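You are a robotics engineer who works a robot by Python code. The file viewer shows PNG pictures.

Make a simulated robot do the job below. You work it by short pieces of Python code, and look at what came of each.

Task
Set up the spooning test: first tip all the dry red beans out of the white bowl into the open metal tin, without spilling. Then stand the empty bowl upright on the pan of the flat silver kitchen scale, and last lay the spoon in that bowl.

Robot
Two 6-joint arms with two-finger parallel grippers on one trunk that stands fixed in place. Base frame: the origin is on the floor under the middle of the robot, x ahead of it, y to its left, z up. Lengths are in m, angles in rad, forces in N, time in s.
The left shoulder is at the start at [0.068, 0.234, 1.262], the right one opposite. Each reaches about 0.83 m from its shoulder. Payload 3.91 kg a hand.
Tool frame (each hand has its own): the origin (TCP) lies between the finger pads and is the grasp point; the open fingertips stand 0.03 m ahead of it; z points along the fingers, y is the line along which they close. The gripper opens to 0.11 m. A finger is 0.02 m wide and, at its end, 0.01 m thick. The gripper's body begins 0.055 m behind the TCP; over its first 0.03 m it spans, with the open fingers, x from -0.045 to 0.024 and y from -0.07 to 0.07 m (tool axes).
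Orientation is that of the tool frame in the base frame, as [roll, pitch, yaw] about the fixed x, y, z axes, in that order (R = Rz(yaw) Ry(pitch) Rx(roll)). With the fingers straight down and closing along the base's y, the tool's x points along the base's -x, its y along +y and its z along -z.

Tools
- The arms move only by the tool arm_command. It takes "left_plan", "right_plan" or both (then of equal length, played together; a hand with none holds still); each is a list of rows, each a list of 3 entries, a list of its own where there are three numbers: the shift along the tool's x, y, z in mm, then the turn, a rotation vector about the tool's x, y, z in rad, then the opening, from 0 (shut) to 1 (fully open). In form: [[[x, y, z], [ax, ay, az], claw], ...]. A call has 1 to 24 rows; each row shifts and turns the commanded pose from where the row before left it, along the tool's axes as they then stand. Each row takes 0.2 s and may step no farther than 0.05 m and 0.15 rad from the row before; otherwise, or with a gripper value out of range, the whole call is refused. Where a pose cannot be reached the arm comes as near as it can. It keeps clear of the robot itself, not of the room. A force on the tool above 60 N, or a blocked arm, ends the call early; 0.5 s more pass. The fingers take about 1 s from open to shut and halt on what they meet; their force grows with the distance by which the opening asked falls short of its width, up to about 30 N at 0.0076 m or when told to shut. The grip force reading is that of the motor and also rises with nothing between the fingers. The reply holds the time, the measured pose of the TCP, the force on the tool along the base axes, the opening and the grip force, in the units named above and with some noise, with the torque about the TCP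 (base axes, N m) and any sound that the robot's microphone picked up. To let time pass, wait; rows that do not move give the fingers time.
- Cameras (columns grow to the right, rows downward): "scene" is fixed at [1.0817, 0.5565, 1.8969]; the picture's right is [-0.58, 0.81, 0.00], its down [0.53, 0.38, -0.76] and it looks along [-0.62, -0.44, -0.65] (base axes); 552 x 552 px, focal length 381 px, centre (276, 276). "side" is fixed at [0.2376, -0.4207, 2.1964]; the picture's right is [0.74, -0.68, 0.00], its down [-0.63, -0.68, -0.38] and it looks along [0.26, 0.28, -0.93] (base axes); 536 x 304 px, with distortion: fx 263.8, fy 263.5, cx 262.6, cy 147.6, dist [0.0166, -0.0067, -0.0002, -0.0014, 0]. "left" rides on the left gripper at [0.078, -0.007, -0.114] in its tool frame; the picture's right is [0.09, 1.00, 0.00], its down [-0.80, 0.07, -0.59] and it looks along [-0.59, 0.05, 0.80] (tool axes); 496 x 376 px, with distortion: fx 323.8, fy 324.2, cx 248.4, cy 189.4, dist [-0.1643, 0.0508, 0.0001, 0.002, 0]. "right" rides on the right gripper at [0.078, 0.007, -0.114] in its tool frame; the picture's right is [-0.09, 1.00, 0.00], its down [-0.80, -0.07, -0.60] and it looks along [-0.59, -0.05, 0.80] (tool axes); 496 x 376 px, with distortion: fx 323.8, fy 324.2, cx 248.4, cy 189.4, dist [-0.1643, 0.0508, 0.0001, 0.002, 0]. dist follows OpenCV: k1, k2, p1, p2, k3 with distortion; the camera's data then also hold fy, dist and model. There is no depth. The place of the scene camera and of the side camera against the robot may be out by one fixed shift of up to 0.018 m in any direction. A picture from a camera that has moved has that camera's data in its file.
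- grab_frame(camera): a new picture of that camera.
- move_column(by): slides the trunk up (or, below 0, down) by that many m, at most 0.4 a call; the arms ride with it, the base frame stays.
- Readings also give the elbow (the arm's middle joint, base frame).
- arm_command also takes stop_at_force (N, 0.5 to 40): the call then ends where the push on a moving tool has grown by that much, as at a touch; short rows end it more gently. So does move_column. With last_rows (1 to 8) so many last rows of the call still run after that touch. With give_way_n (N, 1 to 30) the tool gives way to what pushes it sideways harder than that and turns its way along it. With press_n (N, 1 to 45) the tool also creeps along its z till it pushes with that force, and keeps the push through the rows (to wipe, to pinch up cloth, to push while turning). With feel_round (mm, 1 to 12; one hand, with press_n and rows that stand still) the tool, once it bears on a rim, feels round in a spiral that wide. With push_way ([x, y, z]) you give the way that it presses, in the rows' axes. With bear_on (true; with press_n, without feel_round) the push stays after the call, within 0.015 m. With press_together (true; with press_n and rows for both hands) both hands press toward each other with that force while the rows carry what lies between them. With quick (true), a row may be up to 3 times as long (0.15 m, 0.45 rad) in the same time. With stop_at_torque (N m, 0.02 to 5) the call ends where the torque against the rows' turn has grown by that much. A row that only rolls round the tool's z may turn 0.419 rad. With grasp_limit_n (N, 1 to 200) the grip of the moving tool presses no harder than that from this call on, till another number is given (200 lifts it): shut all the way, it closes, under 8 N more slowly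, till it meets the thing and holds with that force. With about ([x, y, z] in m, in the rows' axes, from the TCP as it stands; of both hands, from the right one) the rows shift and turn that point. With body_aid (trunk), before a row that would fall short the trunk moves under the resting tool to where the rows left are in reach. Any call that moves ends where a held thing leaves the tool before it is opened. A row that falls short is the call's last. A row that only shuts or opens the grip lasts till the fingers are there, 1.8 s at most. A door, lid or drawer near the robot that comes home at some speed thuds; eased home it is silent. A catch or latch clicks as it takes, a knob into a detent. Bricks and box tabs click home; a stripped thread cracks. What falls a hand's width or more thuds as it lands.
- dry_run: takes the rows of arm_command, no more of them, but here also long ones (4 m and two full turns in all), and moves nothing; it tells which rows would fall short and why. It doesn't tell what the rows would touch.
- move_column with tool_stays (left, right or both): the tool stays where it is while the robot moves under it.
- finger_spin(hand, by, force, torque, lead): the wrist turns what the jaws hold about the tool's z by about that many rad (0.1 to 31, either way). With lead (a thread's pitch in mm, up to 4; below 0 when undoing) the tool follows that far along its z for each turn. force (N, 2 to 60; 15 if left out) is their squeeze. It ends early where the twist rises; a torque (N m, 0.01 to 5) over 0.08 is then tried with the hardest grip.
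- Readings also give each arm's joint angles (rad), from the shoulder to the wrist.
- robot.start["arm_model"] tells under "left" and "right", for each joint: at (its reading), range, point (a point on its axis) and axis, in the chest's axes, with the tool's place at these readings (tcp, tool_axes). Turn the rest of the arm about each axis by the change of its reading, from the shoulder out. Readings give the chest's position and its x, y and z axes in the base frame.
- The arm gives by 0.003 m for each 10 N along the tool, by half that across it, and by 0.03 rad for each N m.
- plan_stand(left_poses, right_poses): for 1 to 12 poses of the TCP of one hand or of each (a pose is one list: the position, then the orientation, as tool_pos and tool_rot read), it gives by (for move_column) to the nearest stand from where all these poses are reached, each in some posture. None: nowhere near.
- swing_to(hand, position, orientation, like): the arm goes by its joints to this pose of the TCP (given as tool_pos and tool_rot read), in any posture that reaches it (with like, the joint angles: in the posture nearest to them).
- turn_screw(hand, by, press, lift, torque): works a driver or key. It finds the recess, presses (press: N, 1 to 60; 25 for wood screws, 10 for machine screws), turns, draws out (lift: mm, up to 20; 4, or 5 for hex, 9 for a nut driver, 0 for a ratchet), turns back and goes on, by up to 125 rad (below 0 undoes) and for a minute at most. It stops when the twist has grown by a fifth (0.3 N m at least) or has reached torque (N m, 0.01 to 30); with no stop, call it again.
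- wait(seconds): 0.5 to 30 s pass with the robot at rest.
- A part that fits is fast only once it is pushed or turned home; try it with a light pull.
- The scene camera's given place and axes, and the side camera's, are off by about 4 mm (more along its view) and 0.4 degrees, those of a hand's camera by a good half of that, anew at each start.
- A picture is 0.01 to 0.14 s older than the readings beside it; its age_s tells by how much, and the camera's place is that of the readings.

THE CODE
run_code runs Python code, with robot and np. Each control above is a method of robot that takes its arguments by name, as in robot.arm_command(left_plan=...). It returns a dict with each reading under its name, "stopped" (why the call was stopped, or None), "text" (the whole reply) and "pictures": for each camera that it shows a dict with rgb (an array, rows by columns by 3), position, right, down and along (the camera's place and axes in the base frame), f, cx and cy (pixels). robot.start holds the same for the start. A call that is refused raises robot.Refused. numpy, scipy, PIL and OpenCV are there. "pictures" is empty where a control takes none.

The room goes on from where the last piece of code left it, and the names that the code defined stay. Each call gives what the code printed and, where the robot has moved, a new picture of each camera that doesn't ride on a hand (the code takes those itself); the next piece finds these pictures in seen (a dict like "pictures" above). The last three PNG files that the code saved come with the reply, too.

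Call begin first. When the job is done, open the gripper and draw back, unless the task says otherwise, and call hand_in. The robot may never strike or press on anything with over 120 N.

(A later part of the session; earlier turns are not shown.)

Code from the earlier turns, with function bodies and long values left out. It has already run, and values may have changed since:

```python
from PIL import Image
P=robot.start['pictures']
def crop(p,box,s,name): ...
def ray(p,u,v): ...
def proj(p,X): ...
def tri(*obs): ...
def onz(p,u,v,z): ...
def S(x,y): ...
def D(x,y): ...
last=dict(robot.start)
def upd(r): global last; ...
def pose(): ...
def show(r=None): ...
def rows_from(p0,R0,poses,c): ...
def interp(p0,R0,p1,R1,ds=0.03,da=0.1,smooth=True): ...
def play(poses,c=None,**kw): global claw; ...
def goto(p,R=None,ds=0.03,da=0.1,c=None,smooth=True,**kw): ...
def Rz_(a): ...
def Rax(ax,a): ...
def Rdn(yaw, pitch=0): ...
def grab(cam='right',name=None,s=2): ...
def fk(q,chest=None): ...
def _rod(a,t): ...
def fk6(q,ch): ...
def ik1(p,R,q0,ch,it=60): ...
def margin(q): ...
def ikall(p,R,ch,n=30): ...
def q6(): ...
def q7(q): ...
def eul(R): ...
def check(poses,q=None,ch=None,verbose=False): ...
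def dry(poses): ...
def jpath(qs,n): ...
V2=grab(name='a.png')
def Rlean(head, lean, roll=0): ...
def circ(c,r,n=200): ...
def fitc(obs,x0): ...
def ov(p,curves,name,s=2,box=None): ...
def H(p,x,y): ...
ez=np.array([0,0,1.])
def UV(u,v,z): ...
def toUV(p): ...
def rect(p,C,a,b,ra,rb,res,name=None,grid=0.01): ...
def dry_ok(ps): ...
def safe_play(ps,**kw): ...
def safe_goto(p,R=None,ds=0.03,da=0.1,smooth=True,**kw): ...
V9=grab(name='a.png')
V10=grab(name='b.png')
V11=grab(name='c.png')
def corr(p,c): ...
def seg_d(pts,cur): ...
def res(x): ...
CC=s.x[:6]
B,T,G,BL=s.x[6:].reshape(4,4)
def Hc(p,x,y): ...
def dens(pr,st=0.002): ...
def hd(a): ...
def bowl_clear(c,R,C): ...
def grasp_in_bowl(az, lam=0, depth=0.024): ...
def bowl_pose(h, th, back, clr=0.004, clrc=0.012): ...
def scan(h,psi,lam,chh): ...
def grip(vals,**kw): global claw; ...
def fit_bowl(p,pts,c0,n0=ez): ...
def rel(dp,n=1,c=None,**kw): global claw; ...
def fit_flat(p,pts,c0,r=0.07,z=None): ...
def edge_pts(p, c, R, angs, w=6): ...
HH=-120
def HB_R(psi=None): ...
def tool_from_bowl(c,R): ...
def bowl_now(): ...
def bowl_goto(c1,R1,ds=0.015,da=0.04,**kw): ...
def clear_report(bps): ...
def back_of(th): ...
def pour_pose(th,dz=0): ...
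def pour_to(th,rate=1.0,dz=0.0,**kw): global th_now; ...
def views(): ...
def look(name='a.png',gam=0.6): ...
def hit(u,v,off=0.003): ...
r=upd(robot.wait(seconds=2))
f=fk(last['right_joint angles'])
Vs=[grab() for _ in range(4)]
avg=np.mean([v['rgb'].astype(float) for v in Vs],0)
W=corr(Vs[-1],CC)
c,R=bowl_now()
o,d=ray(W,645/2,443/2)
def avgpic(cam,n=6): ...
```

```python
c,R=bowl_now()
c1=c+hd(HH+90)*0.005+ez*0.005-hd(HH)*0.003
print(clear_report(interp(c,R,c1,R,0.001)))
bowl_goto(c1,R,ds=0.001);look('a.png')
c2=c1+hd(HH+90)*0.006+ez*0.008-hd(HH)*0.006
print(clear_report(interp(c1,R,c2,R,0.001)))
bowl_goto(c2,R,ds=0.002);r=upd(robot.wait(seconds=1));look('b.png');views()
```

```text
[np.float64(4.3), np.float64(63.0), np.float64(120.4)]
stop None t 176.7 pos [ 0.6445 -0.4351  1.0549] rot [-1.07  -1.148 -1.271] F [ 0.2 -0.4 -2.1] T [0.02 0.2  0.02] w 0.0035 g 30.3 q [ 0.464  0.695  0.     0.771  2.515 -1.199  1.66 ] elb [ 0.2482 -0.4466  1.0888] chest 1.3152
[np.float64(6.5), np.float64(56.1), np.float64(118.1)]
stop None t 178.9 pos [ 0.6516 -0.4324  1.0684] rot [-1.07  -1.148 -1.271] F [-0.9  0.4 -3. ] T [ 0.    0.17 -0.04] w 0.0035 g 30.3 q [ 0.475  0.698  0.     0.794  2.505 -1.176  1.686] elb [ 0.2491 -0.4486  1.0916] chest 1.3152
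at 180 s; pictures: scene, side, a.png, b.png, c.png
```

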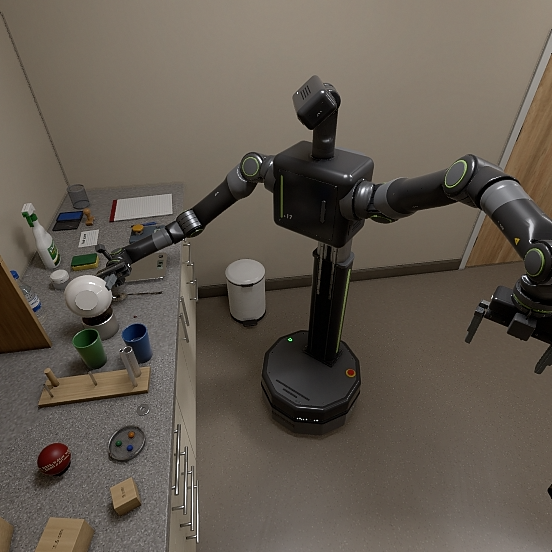

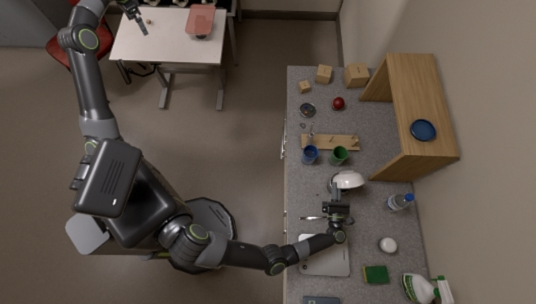

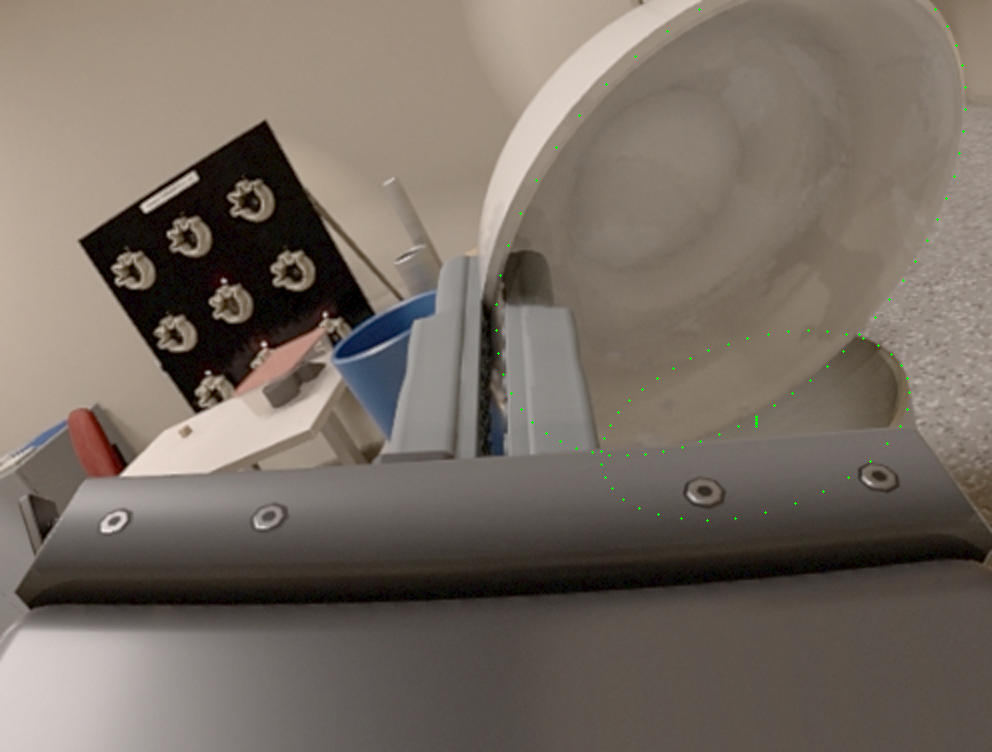

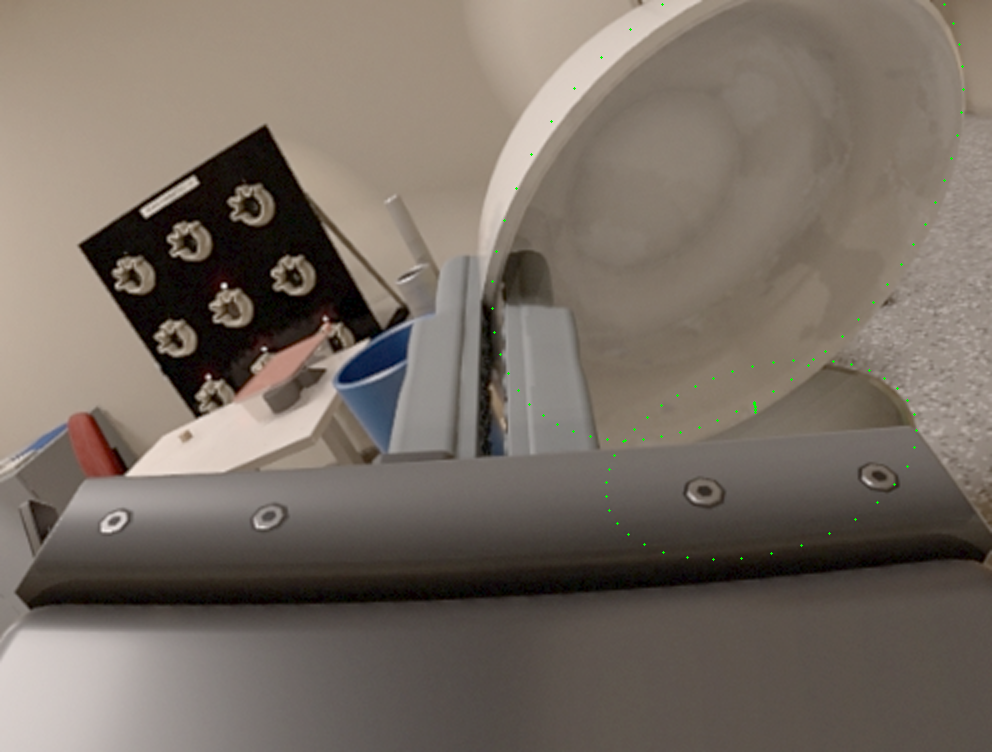

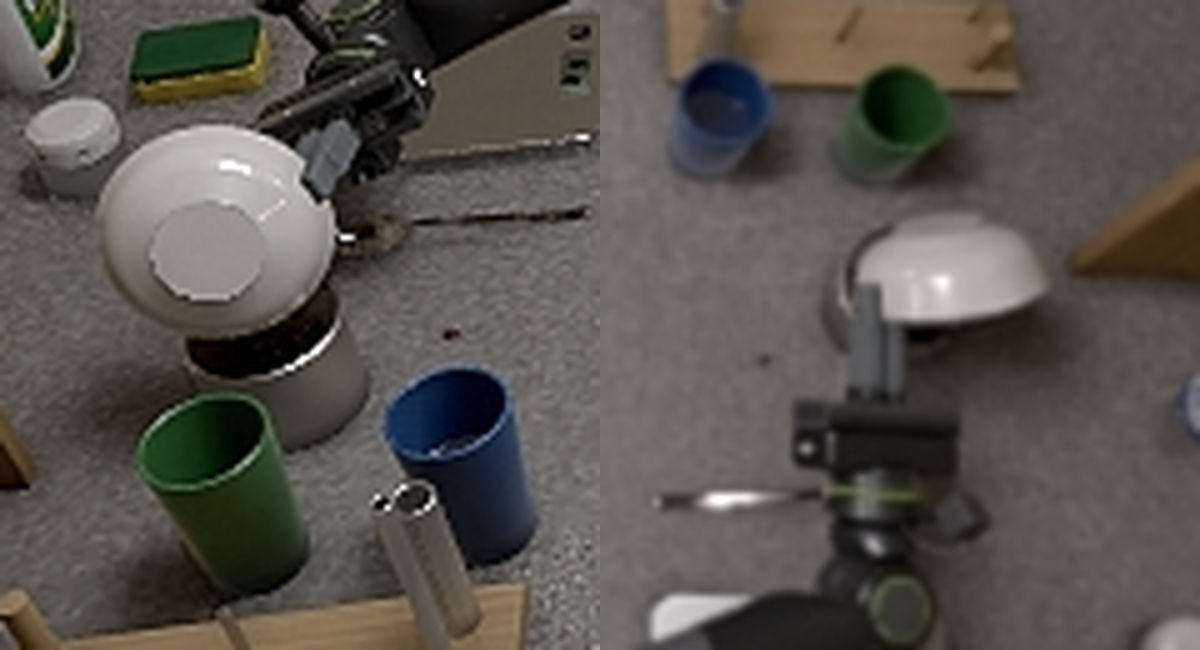

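```python
c,R=bowl_now()
Rb=lambda th:Rz_(HH)@Rax([0,1,0],th)
cU=UV(0.80,0.215,1.10)
bps=interp(c,R,cU,Rb(90),0.015,0.06);print(clear_report(bps));assert min(clear_report(bps))>6
bowl_goto(cU,Rb(90),da=0.06)
c,R=bowl_now();cV=UV(0.79,0.19,1.11)
bps=interp(c,R,cV,Rb(30),0.015,0.08);print(clear_report(bps));assert min(clear_report(bps))>15
bowl_goto(cV,Rb(30),da=0.08)
r=upd(robot.move_column(by=0.12));show()
c,R=bowl_now();print(toUV(c))
look('a.png');views()
```

```text
[np.float64(13.4), np.float64(51.1), np.float64(99.4)]
stop None t 182.7 pos [ 0.6516 -0.3866  1.1213] rot [-2.343 -1.233 -0.073] F [-0.3  1.1 -2.5] T [0.   0.14 0.01] w 0.0035 g 29.6 q [ 0.428  0.812  0.     1.332  1.855 -0.944  2.313] elb [ 0.2265 -0.4808  1.1087] chest 1.3152
[np.float64(49.1), np.float64(53.6), np.float64(98.2)]
stop None t 187.6 pos [ 0.6404 -0.3794  1.1289] rot [ 2.962 -0.346  0.721] F [ 0.   0.1 -1.7] T [ 0.06  0.11 -0.03] w 0.0035 g 30.2 q [ 0.756  0.653  0.     1.491  0.721 -1.845  2.625] elb [ 0.3285 -0.4198  1.1401] chest 1.3141
stop None t 189.6 pos [ 0.6414 -0.3785  1.2485] rot [ 2.962 -0.346  0.721] F [ 0.5 -0.3 -1.6] T [0.1  0.16 0.02] w 0.0035 g 29.9 q [ 0.764  0.656  0.     1.492  0.726 -1.855  2.628] elb [ 0.3257 -0.422   1.257 ] chest 1.4297
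[0.7909 0.1905 1.2287]
at 190 s; pictures: scene, side, a.png, c.png
```

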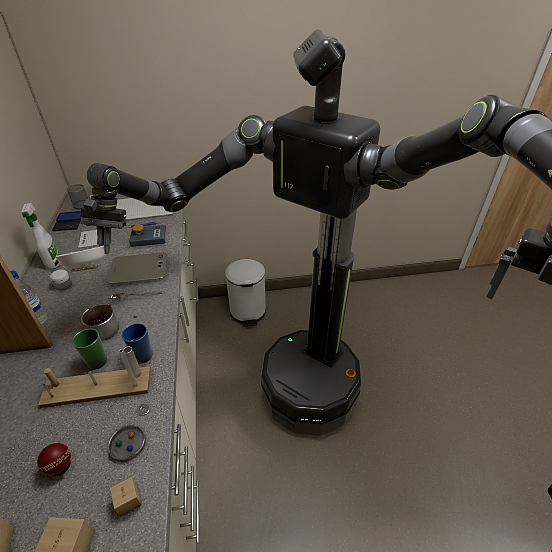

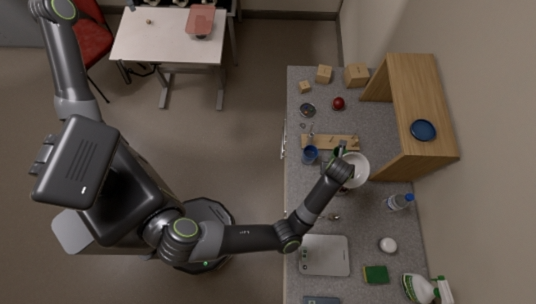

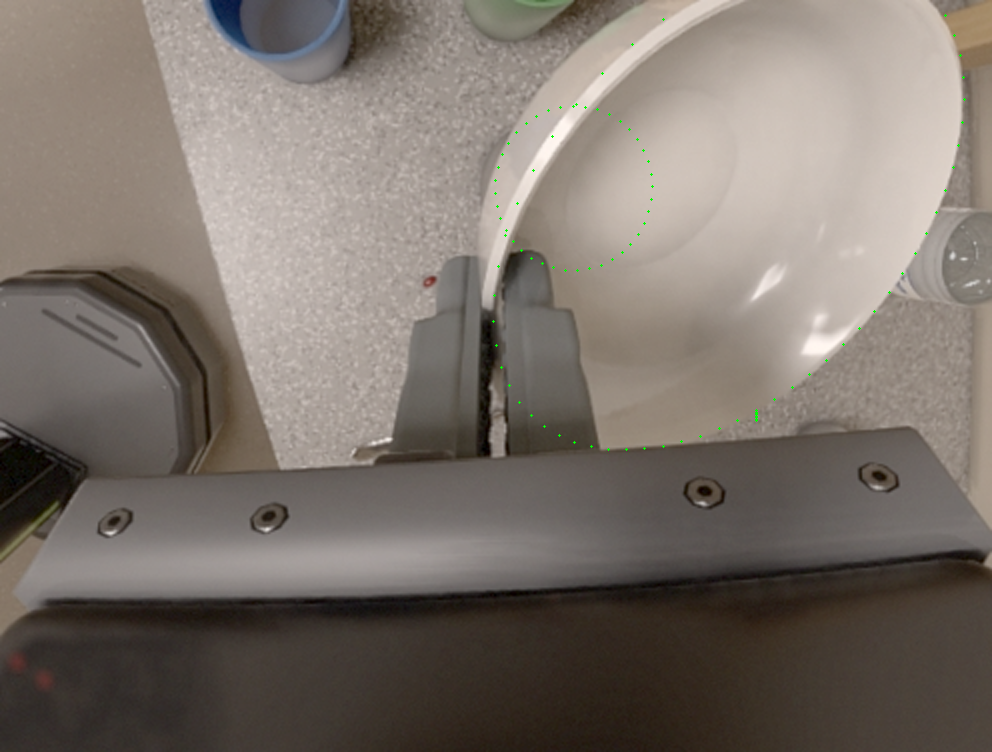

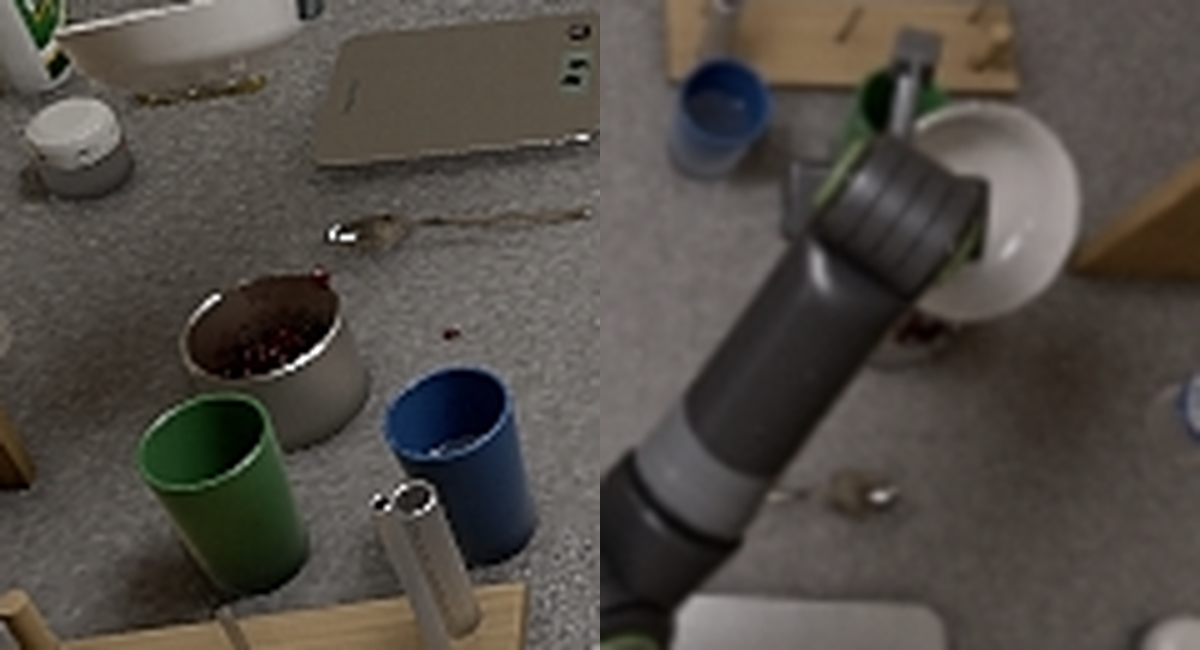

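```python
V=grab();Vc=corr(V,CC)
print('bean',toUV(onz(Vc,430/2,281/2,0.914)))
print('bottle',toUV(tri(Hc(V10,655,385),Hc(V11,868,232),Hc(V9,200,235))[0]),'jar',toUV(onz(corr(V2,CC),925/2,165/2,0.911)))
PK=UV(0.91,0.05,0.96)
for chh in [1.43,1.38,1.35,1.32]:
  for h in [-120,-105]:
    print(chh,h,[ (lambda s:round(margin(s[0]),2) if s[1] else -1)(ik1(*tool_from_bowl(PK+ez*dz,Rz_(h)),q6(),chh)) for dz in (0,0.05,0.1,0.14)])
ov(P['side'],[circ(PK,0.07,40)],'a.png',5,(280,150,440,290))
```

```text
bean [0.7146 0.1616 0.914 ]
bottle [1.0543 0.1183 0.9135] jar [ 1.0132 -0.0629  0.911 ]
1.43 -120 [0.2, 0.61, 0.56, 0.45]
1.43 -105 [0.49, 0.75, 0.61, 0.5]
1.38 -120 [0.61, 0.56, 0.43, 0.33]
1.38 -105 [0.75, 0.61, 0.48, 0.38]
1.35 -120 [0.62, 0.48, 0.35, 0.26]
1.35 -105 [0.66, 0.53, 0.41, 0.32]
1.32 -120 [0.53, 0.4, 0.29, 0.2]
1.32 -105 [0.58, 0.45, 0.34, 0.26]
at 190 s; pictures: a.png
```

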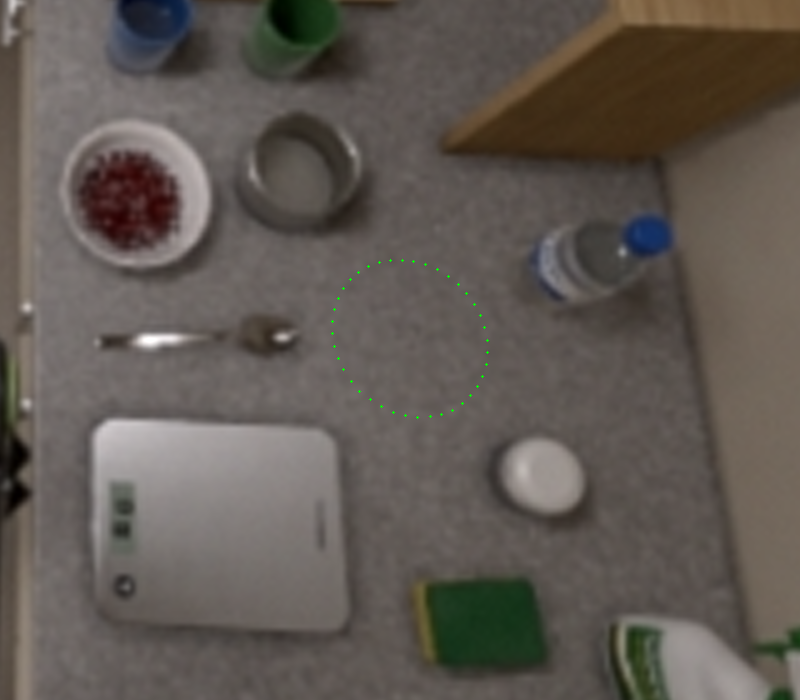

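```python
RPK=Rz_(-110)
bowl_goto(UV(0.88,0.07,1.13),RPK,ds=0.02,da=0.07)
r=upd(robot.move_column(by=-0.04));show()
bowl_goto(PK+ez*0.06,RPK);V=look('a.png',0.8);views()
```

```text
stop None t 193.3 pos [ 0.6141 -0.5293  1.1402] rot [2.806 0.147 0.914] F [-0.1 -0.4 -2. ] T [0.09 0.09 0.03] w 0.0035 g 29.9 q [ 0.648  0.693  0.     1.211  0.326 -1.695  2.058] elb [ 0.2965 -0.4392  1.2367] chest 1.4291
stop None t 194.4 pos [ 0.6128 -0.5307  1.1007] rot [2.804 0.147 0.914] F [ 0.3 -0.3 -2.4] T [ 0.08  0.09 -0.01] w 0.0035 g 30.0 q [ 0.646  0.689  0.     1.208  0.325 -1.688  2.058] elb [ 0.2969 -0.4364  1.1981] chest 1.3927
stop None t 196.3 pos [ 0.6241 -0.5631  1.0297] rot [2.795 0.151 0.913] F [-0.2 -0.9 -3.5] T [ 0.13  0.13 -0.04] w 0.0035 g 28.9 q [ 0.658  0.656  0.     0.923  0.284 -1.417  1.986] elb [ 0.3035 -0.4241  1.1939] chest 1.3926
at 196 s; pictures: scene, side, a.png, c.png
```

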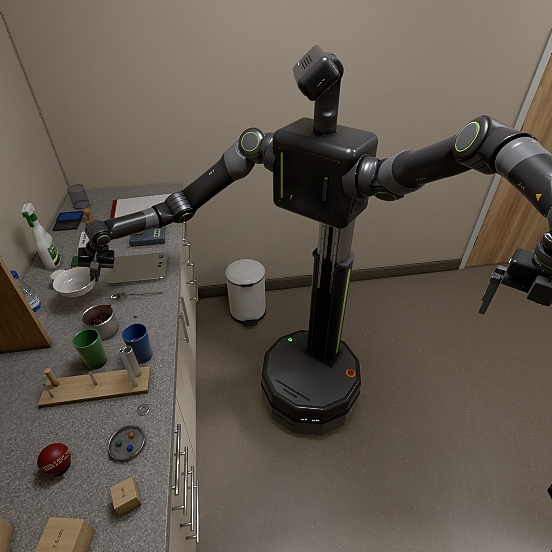

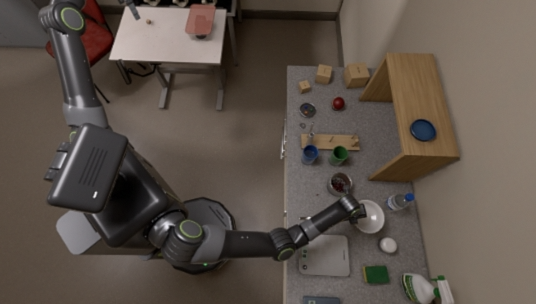

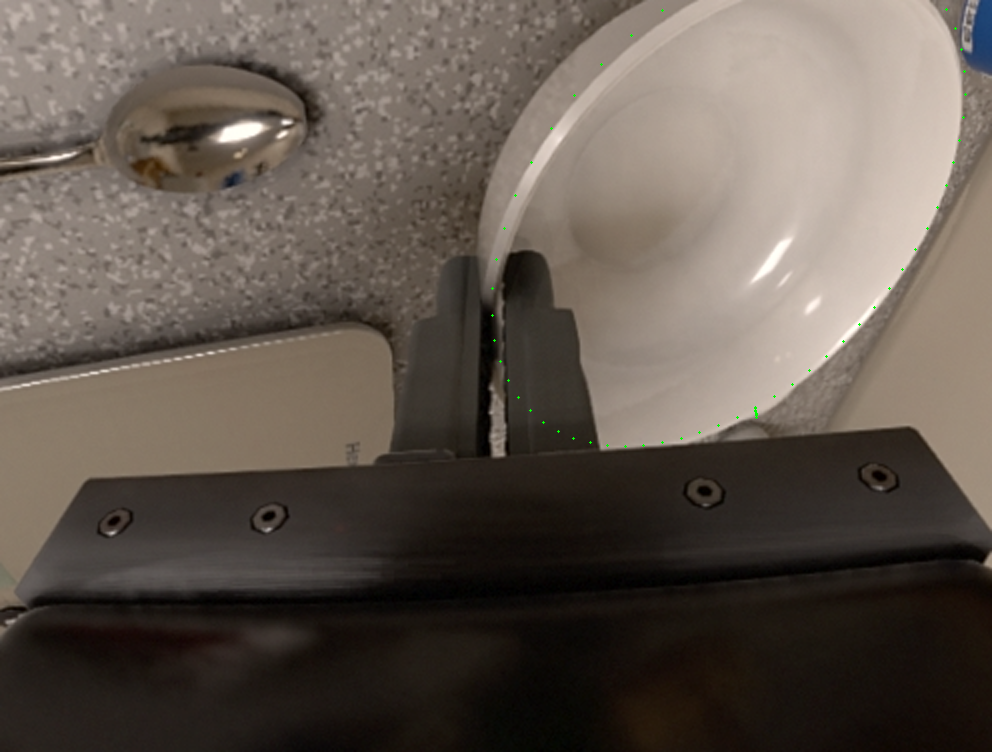

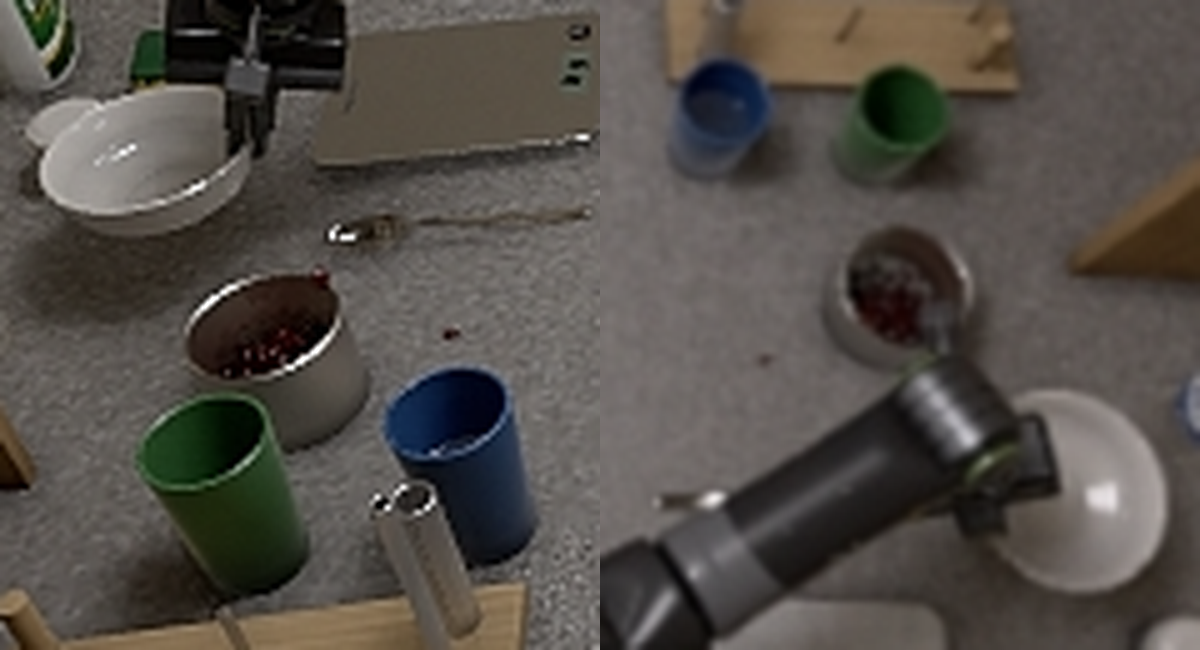

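```python
def set_down(ctr,Rw,zrim):
    c=np.array(ctr);c[2]=zrim+0.007
    bowl_goto(c,Rw,ds=0.01)
    for i in range(12):
        r=rel([0,0,-0.0012],1)
        r=upd(robot.wait(seconds=0.6));f=r['right_mean force'][2];print('   ',f,r['right_wrist_torque'],round(bowl_now()[0][2],4))
        if f>-0.7:break
set_down(PK,RPK,0.958)
```

```text
stop None t 198.4 pos [ 0.6215 -0.5647  0.9751] rot [2.803 0.146 0.913] F [ 0.4  0.6 -1.6] T [ 0.1   0.12 -0.01] w 0.0035 g 29.8 q [ 0.665  0.611  0.     0.745  0.262 -1.251  1.967] elb [ 0.3078 -0.4152  1.188 ] chest 1.3926
stop None t 198.9 pos [ 0.6215 -0.5645  0.9748] rot [2.803 0.146 0.913] F [-0.2 -0.5 -2.6] T [ 0.08  0.11 -0.01] w 0.0035 g 30.3 q [ 0.665  0.611  0.     0.745  0.264 -1.25   1.967] elb [ 0.3065 -0.4163  1.1871] chest 1.3926
    -2.56 [0.06, 0.15, -0.04] 0.9641
stop None t 200.1 pos [ 0.6222 -0.5649  0.9744] rot [2.803 0.148 0.913] F [-0.4 -0.4 -2.2] T [0.07 0.14 0.02] w 0.0035 g 29.6 q [ 0.667  0.609  0.     0.737  0.262 -1.244  1.965] elb [ 0.3075 -0.4122  1.1864] chest 1.3926
    -2.28 [0.11, 0.12, -0.02] 0.9639
stop None t 201.3 pos [ 0.6219 -0.5654  0.9725] rot [2.805 0.148 0.913] F [ 0.7 -0.1 -2. ] T [ 0.07  0.15 -0.02] w 0.0035 g 29.9 q [ 0.668  0.607  0.     0.73   0.26  -1.239  1.963] elb [ 0.3075 -0.4122  1.1864] chest 1.3926
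    -2.52 [0.12, 0.16, -0.02] 0.962
stop None t 202.6 pos [ 0.621  -0.5642  0.9716] rot [2.805 0.148 0.913] F [-0.1 -0.3 -2.3] T [ 0.1   0.09 -0.04] w 0.0035 g 29.9 q [ 0.665  0.607  0.     0.73   0.26  -1.237  1.965] elb [ 0.3074 -0.4109  1.1843] chest 1.3926
    -1.77 [0.1, 0.12, -0.01] 0.9612
stop None t 203.6 pos [ 0.621  -0.5637  0.9693] rot [2.803 0.148 0.913] F [-0.1  0.6 -1.7] T [0.09 0.11 0.02] w 0.0035 g 29.6 q [ 0.663  0.606  0.     0.73   0.258 -1.234  1.967] elb [ 0.3076 -0.4104  1.1867] chest 1.3926
    -2.16 [0.09, 0.1, 0.0] 0.9589
stop None t 204.9 pos [ 0.6217 -0.5648  0.9686] rot [2.803 0.148 0.913] F [-0.4  0.2 -3.1] T [ 0.08  0.11 -0.03] w 0.0035 g 30.2 q [ 0.668  0.604  0.     0.721  0.258 -1.229  1.965] elb [ 0.3094 -0.4117  1.1887] chest 1.3917
    -2.05 [0.04, 0.07, 0.0] 0.958
stop None t 206.0 pos [ 0.6218 -0.5635  0.9673] rot [2.799 0.148 0.913] F [ 0.5  0.3 -0.7] T [-0.07  0.09 -0.03] w 0.0035 g 30.2 q [ 0.668  0.602  0.     0.716  0.251 -1.222  1.967] elb [ 0.3098 -0.4134  1.1879] chest 1.3924
    0.24 [-0.1, 0.01, 0.0] 0.9568
at 207 s; pictures: scene, side
```

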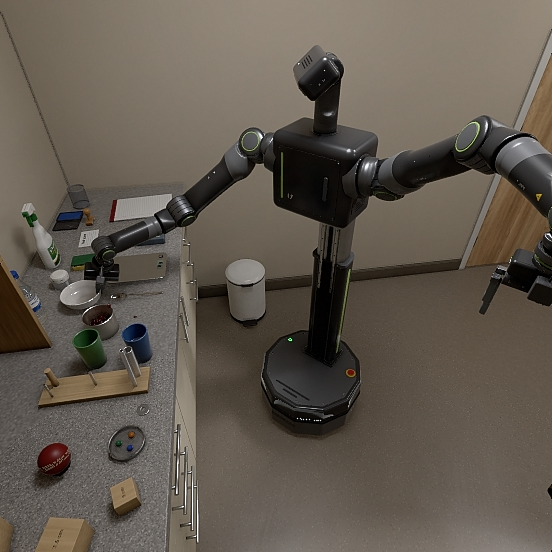

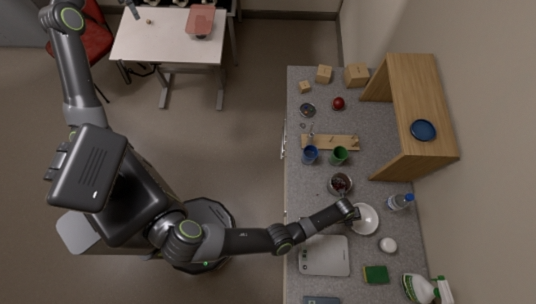

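```python
grip([0.08,0.08,0.15,0.24,0.24,0.24])
PARK_GRASP=pose();VP=look('a.png',0.9)
p,R=pose()
safe_goto(p-R[:,2]*0.06,R,ds=0.012)
safe_goto(UV(0.78,0.10,1.08),R)
r=upd(robot.move_column(by=0.04));show()
safe_goto(UV(0.745,0.16,1.08),Rlean(-25,35,0),c=1.0)
V30=grab(name='b.png')
```

```text
stop None t 209.0 pos [ 0.6215 -0.5632  0.9668] rot [2.804 0.14  0.915] F [ 0.6 -1.2 -0.4] T [-0.02  0.02  0.05] w 0.027 g 0.1 q [ 0.67   0.604  0.     0.71   0.264 -1.223  1.962] elb [ 0.3108 -0.4125  1.1879] chest 1.3923
stop None t 210.9 pos [ 0.6099 -0.5456  1.0247] rot [2.804 0.14  0.915] F [-0.3 -0.2  0. ] T [-0.02 -0.04 -0.02] w 0.027 g 0.0 q [ 0.595  0.644  0.     1.037  0.297 -1.47   2.03 ] elb [ 0.2889 -0.4278  1.1819] chest 1.3923
stop None t 213.1 pos [ 0.6217 -0.4804  1.0758] rot [2.804 0.145 0.914] F [ 0.2 -0.3  0. ] T [-0.01  0.01  0.  ] w 0.027 g 0.1 q [ 0.639  0.578  0.     1.243  0.227 -1.703  2.107] elb [ 0.3042 -0.4053  1.1764] chest 1.3923
stop None t 214.2 pos [ 0.6225 -0.4805  1.1163] rot [2.804 0.145 0.914] F [-0.8  0.5  0.5] T [ 0.   -0.01  0.02] w 0.027 g 0.1 q [ 0.641  0.578  0.     1.243  0.227 -1.707  2.105] elb [ 0.3039 -0.4043  1.2184] chest 1.4307
Traceback (most recent call last):
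  File "code54", line 8, in <module>
    safe_goto(UV(0.745,0.16,1.08),Rlean(-25,35,0),c=1.0)
    ~~~~~~~~~^^^^^^^^^^^^^^^^^^^^^^^^^^^^^^^^^^^^^^^^^^^
  File "code20", line 17, in safe_goto
    return safe_play(interp(p0,R0,np.array(p,float),R,ds,da,smooth),**kw)
  File "code20", line 10, in safe_play
    if m<0.04: raise RuntimeError(('margin',m,q))
               ^^^^^^^^^^^^^^^^^^^^^^^^^^^^^^^^^^
RuntimeError: ('margin', -0.6175377244451479, array([ 0.4556,  0.4471,  1.4391,  0.1683, -1.3522,  3.6195]))
at 214 s; pictures: scene, side, a.png
```

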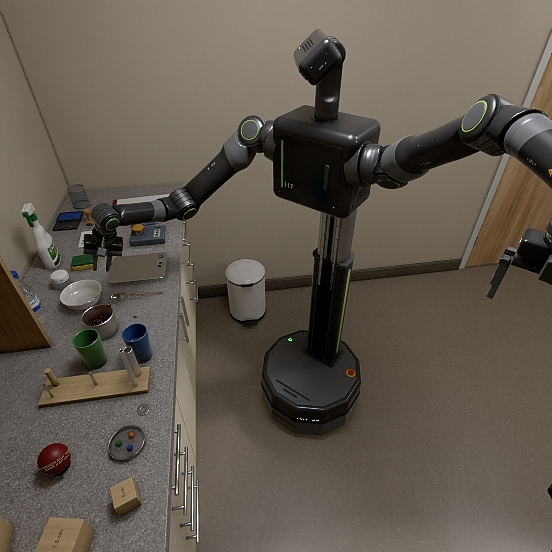

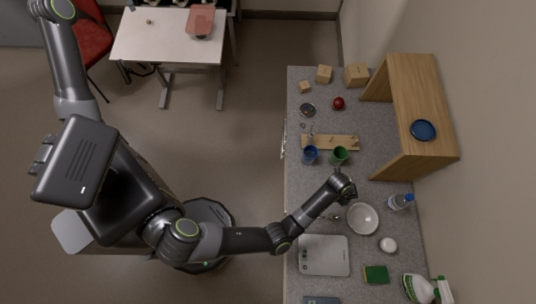

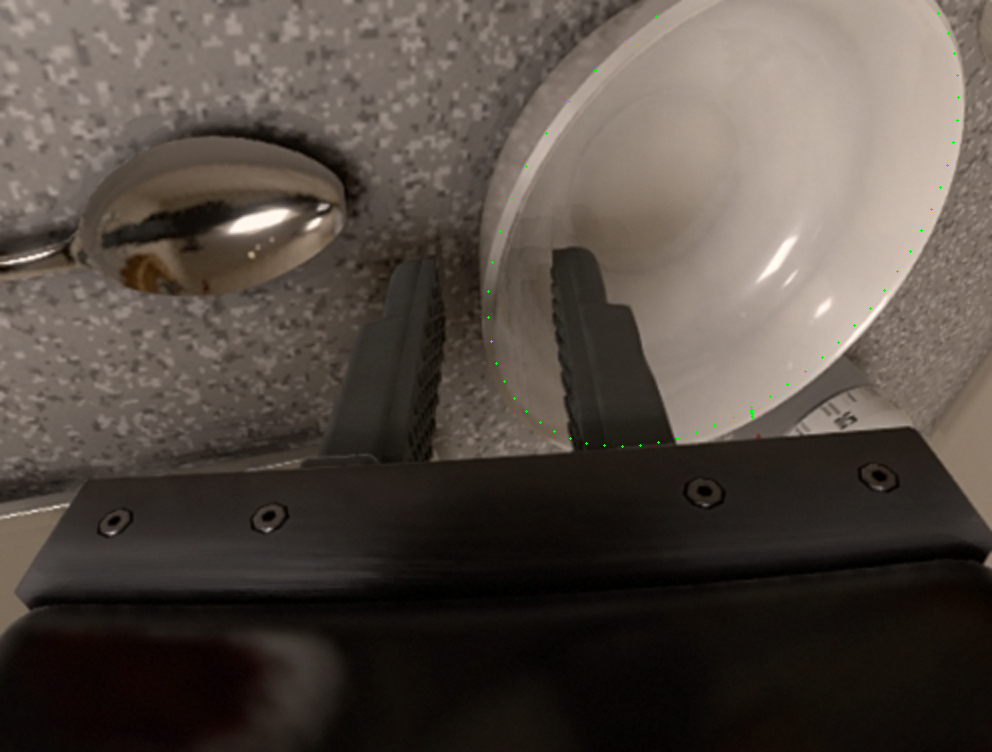

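```python
safe_goto(UV(0.76,0.17,1.08),Rlean(-25,20,90),c=1.0)
V30=grab(name='a.png')
safe_goto(UV(0.84,0.19,1.10),Rlean(-25,20,60))
V31=grab(name='b.png')
crop(avgpic('side',4),(280,140,430,280),6,'c.png')
```

```text
stop None t 215.9 pos [ 0.6569 -0.4159  1.0831] rot [2.791 0.007 1.133] F [-0.2 -0.9  0.2] T [ 0.01 -0.02 -0.01] w 0.1101 g 0.0 q [ 0.642  0.476  0.     1.187  0.302 -1.527  1.972] elb [ 0.3115 -0.3762  1.2012] chest 1.4307
stop None t 218.4 pos [ 0.7298 -0.4614  1.1001] rot [ 2.835 -0.174  0.644] F [ 0.1  0.3 -0.2] T [ 0.01 -0.04  0.01] w 0.1101 g 0.0 q [ 0.958  0.513  0.     0.579  0.323 -1.262  2.318] elb [ 0.3848 -0.3652  1.289 ] chest 1.4307
at 218 s; pictures: scene, side, a.png, b.png, c.png
```

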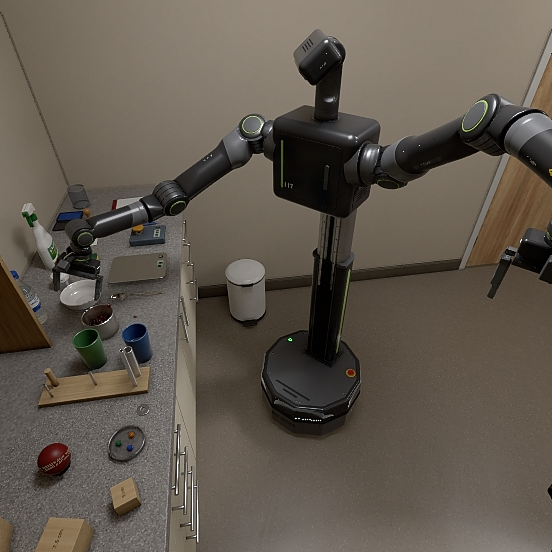

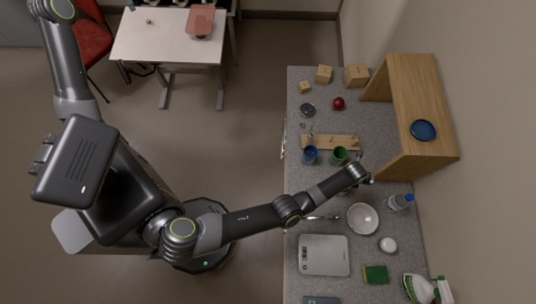

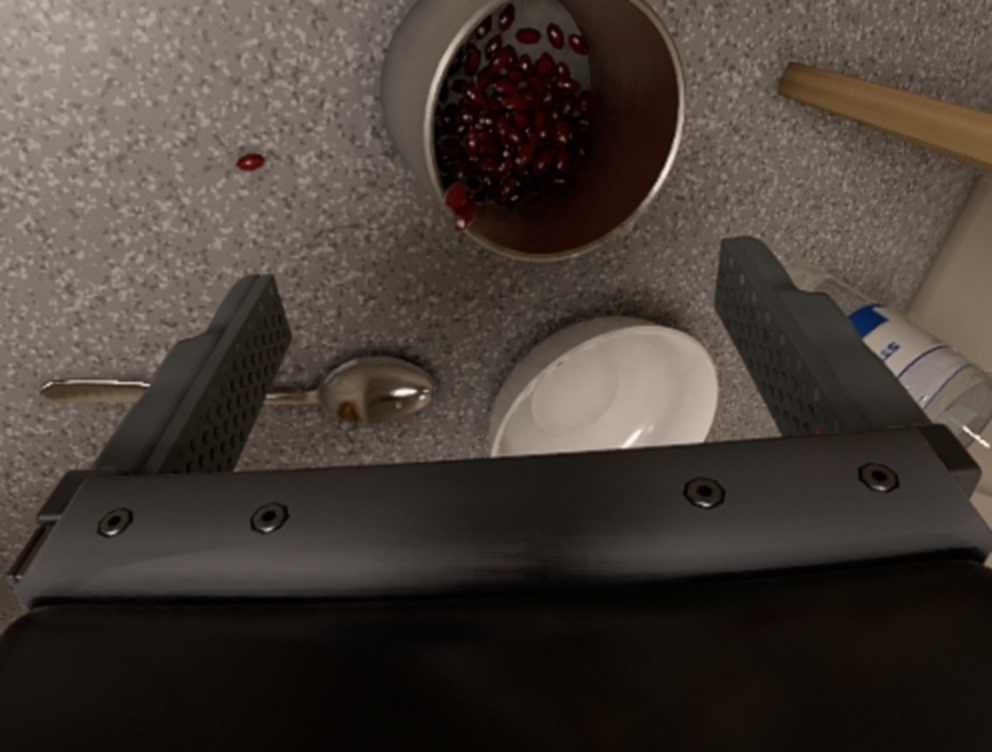

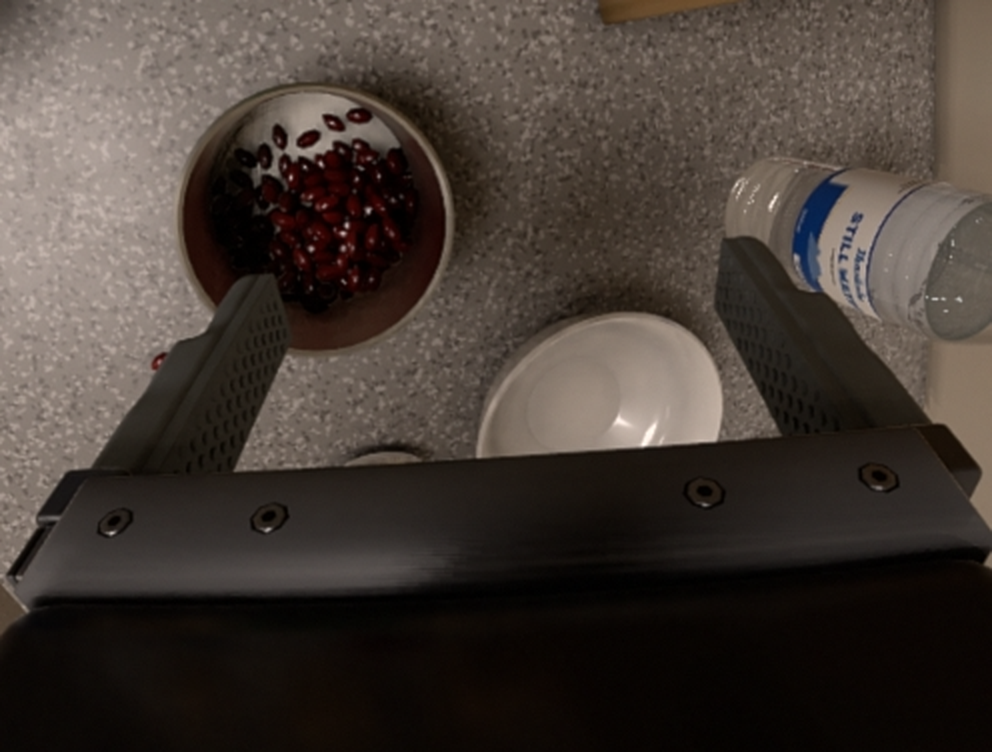

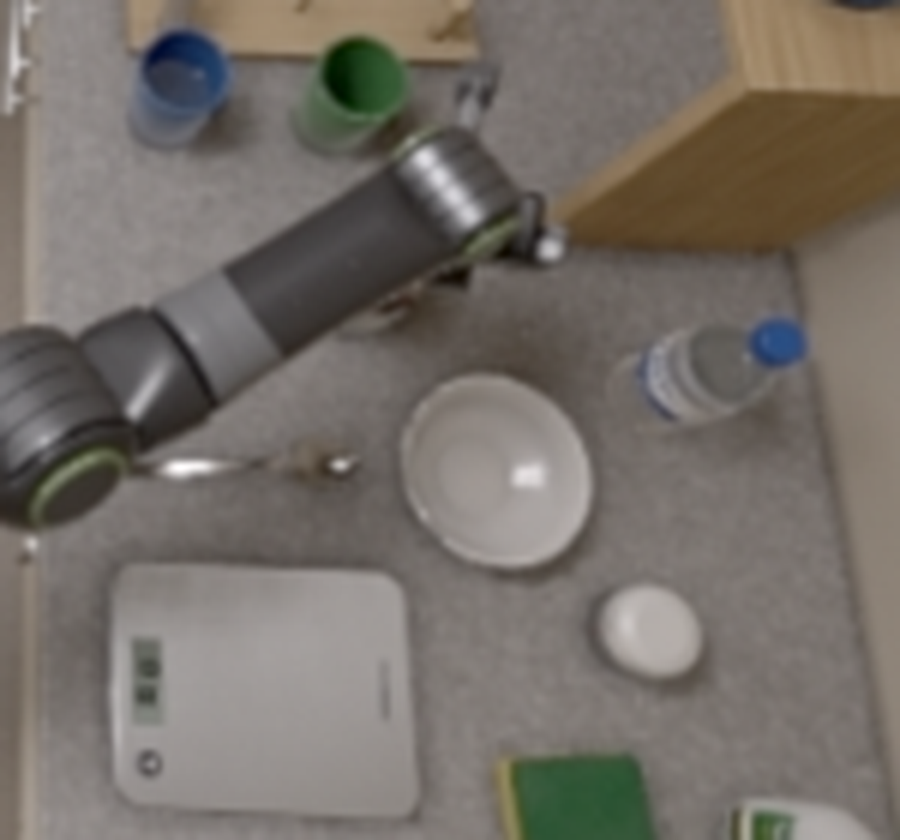

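```python
pb=onz(corr(V30,CC),459/2,205/2,0.988);print(toUV(pb),toUV(pb)-toUV(T))
safe_goto(UV(0.765,0.175,1.055),Rlean(-25,25,90))
V32=grab(name='a.png')
safe_goto(UV(0.735,0.15,1.045),Rlean(-25,35,150))
V33=grab(name='b.png')
def zoom(V,X,half=25,s=10):
    u,v=proj(corr(V,CC),X)[0];u,v=int(u),int(v);box=(u-half,v-half,u+half,v+half)
    im=Image.fromarray((255*(V['rgb']/255.)**0.7).astype(np.uint8)).crop(box).resize((2*half*s,2*half*s),Image.BICUBIC);print(box);return im
im=Image.new('RGB',(1500,500))
for i,V in enumerate([V30,V32,V33]):im.paste(zoom(V,pb),(500*i,0))
im.save('c.png')
```

```text
[0.7806 0.1753 0.988 ] [-0.032  -0.0309  0.0025]
stop None t 221.0 pos [ 0.665  -0.4169  1.0528] rot [ 2.709 -0.002  1.126] F [ 0.1  0.3 -0.5] T [ 0.05 -0.01  0.01] w 0.1101 g 0.0 q [ 0.6    0.445  0.     1.159  0.248 -1.379  1.986] elb [ 0.2984 -0.3642  1.1868] chest 1.4307
stop None t 224.9 pos [ 0.6245 -0.4134  1.0463] rot [2.801 0.516 2.097] F [-0.8 -0.3 -0.3] T [-0.01  0.02  0.01] w 0.1101 g 0.0 q [ 0.391  0.431  0.     1.438  0.159 -1.279  1.005] elb [ 0.237  -0.3716  1.146 ] chest 1.4298
(204, 77, 254, 127)
(202, 102, 252, 152)
(241, 87, 291, 137)
at 225 s; pictures: scene, side, a.png, b.png, c.png
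```

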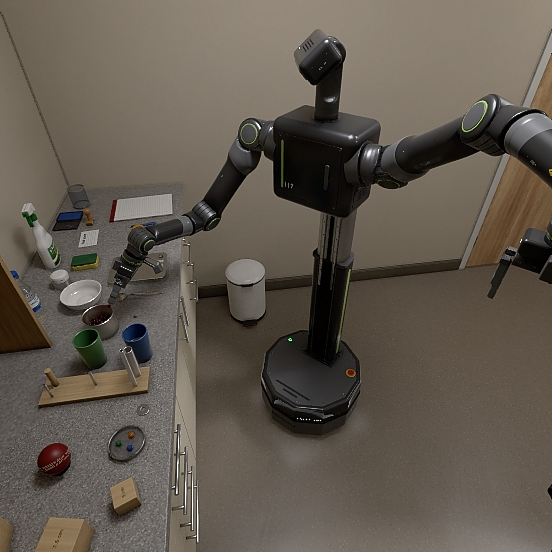

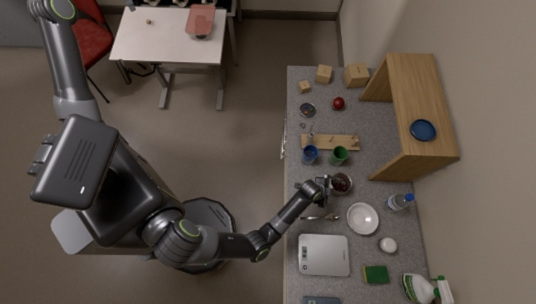

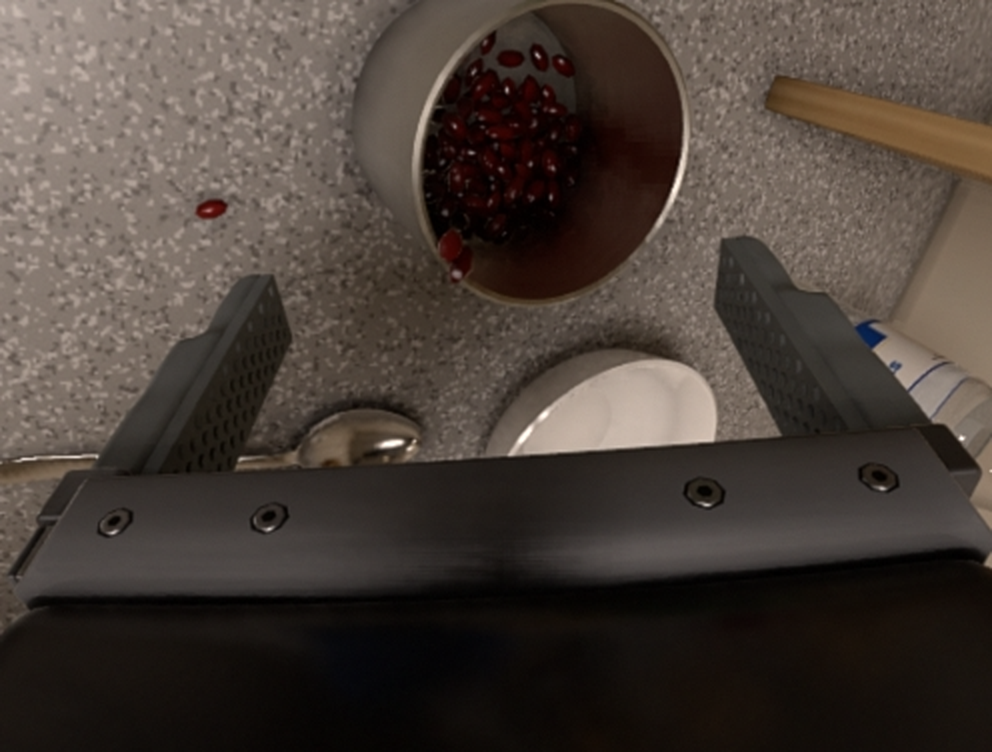

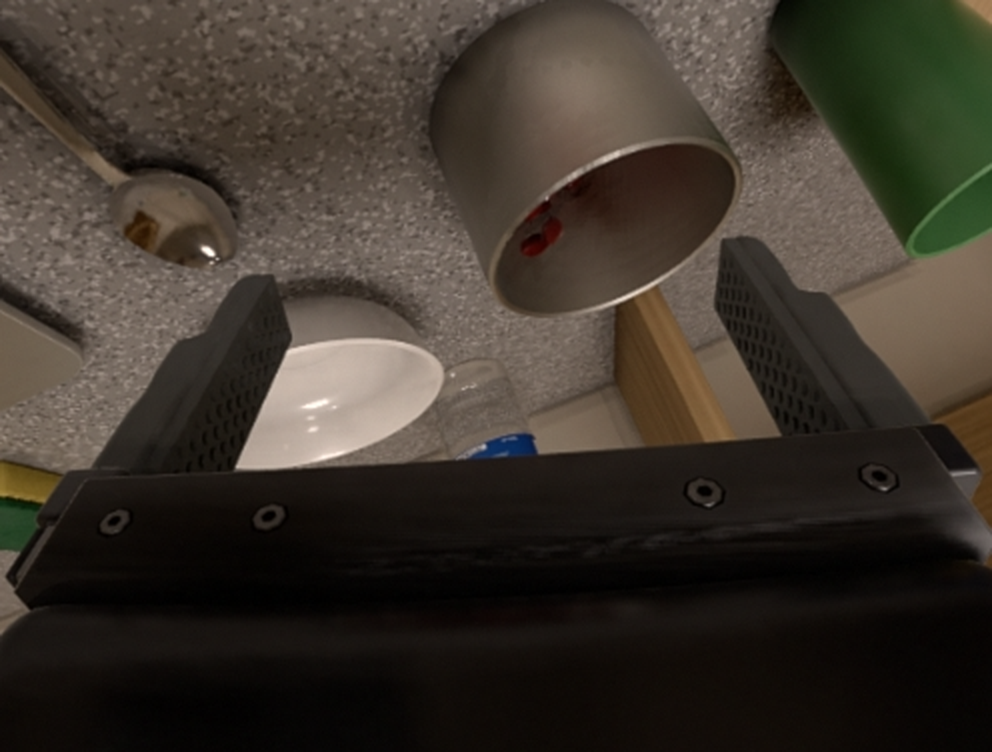

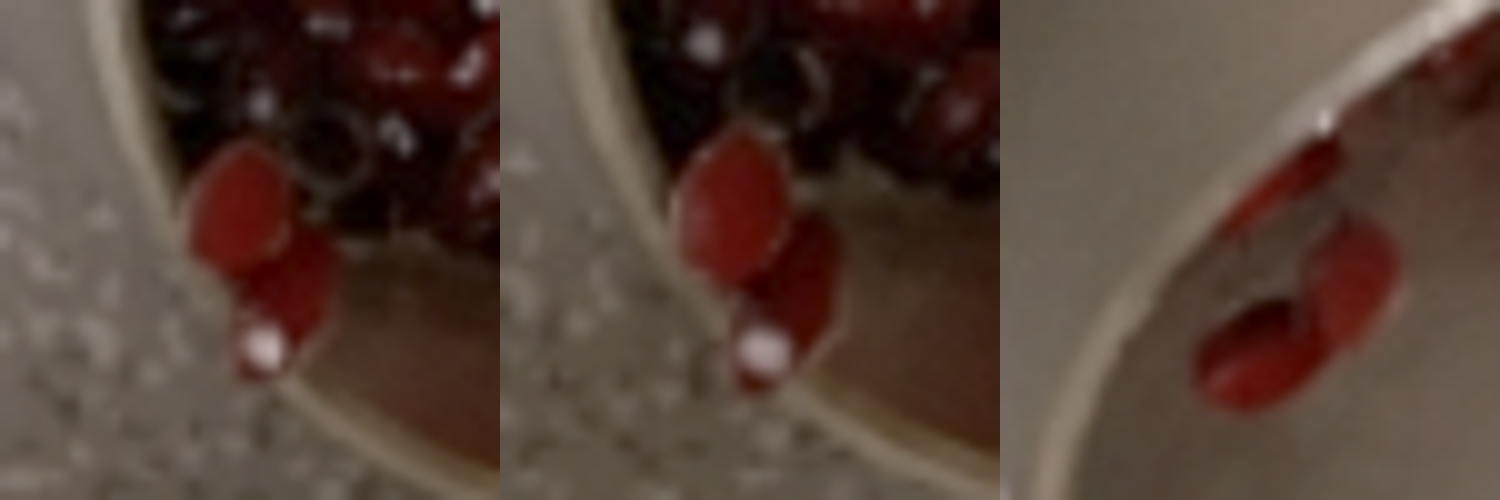

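```python
def Z(V,box0,x,y):return (corr(V,CC),box0[0]+x/10-.5,box0[1]+y/10-.5)
bA=tri(Z(V30,(204,77),240,208),Z(V32,(202,102),233,208),Z(V33,(241,87),355,285))
bB=tri(Z(V30,(204,77),285,300),Z(V32,(202,102),285,300),Z(V33,(241,87),265,355))
for b in (bA,bB):d=b[0]-T[:3];print(b,'r',np.hypot(*d[:2]),'az',np.degrees(np.arctan2(d[1],d[0])),'dz',d[2])
bean=tri(Hc(V30,250,162),Hc(V32,211,209));print(bean,onz(corr(V30,CC),250/2-.25,162/2-.25,0.9135),onz(corr(V32,CC),211/2-.25,209/2-.25,0.9135))
e=[onz(corr(V32,CC),x/2-.25,y/2-.25,0.9135) for x,y in [(195,212),(228,206),(210,199),(213,219)]];print(e[1]-e[0],np.linalg.norm(e[1]-e[0]),np.linalg.norm(e[3]-e[2]))
T2=fit_flat(V32,[(412,170),(691,125),(580,-2),(530,306),(450,62),(650,240),(660,35),(470,287)],T[:3],r=0.0496)
T3=fit_flat(V33,[(488,275),(742,178),(680,137),(560,316),(550,190),(680,268),(620,150)],T[:3],r=0.0496)
```

```text
(array([ 0.6759, -0.4212,  0.9948]), [0.0004, 0.0008, 0.0011]) r 0.04510228139870638 az 170.44818887099322 dz 0.009339929508371703
(array([ 0.6752, -0.429 ,  0.9939]), [0.0004, 0.0009, 0.0014]) r 0.04518651541759697 az -179.59968214179506 dz 0.008378470691106754
(array([ 0.6181, -0.3938,  0.9023]), [0.0, 0.0]) [ 0.6198 -0.3914  0.9135] [ 0.6199 -0.3909  0.9135]
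[ 0.0104 -0.0061  0.    ] 0.012054827158086803 0.0076262047573678465
[ 0.7213 -0.4293  0.9832] 1.572061733864645
[ 0.7192 -0.429   0.9866] 0.5374415939108692
at 225 s; pictures: none, as the robot has not moved
```

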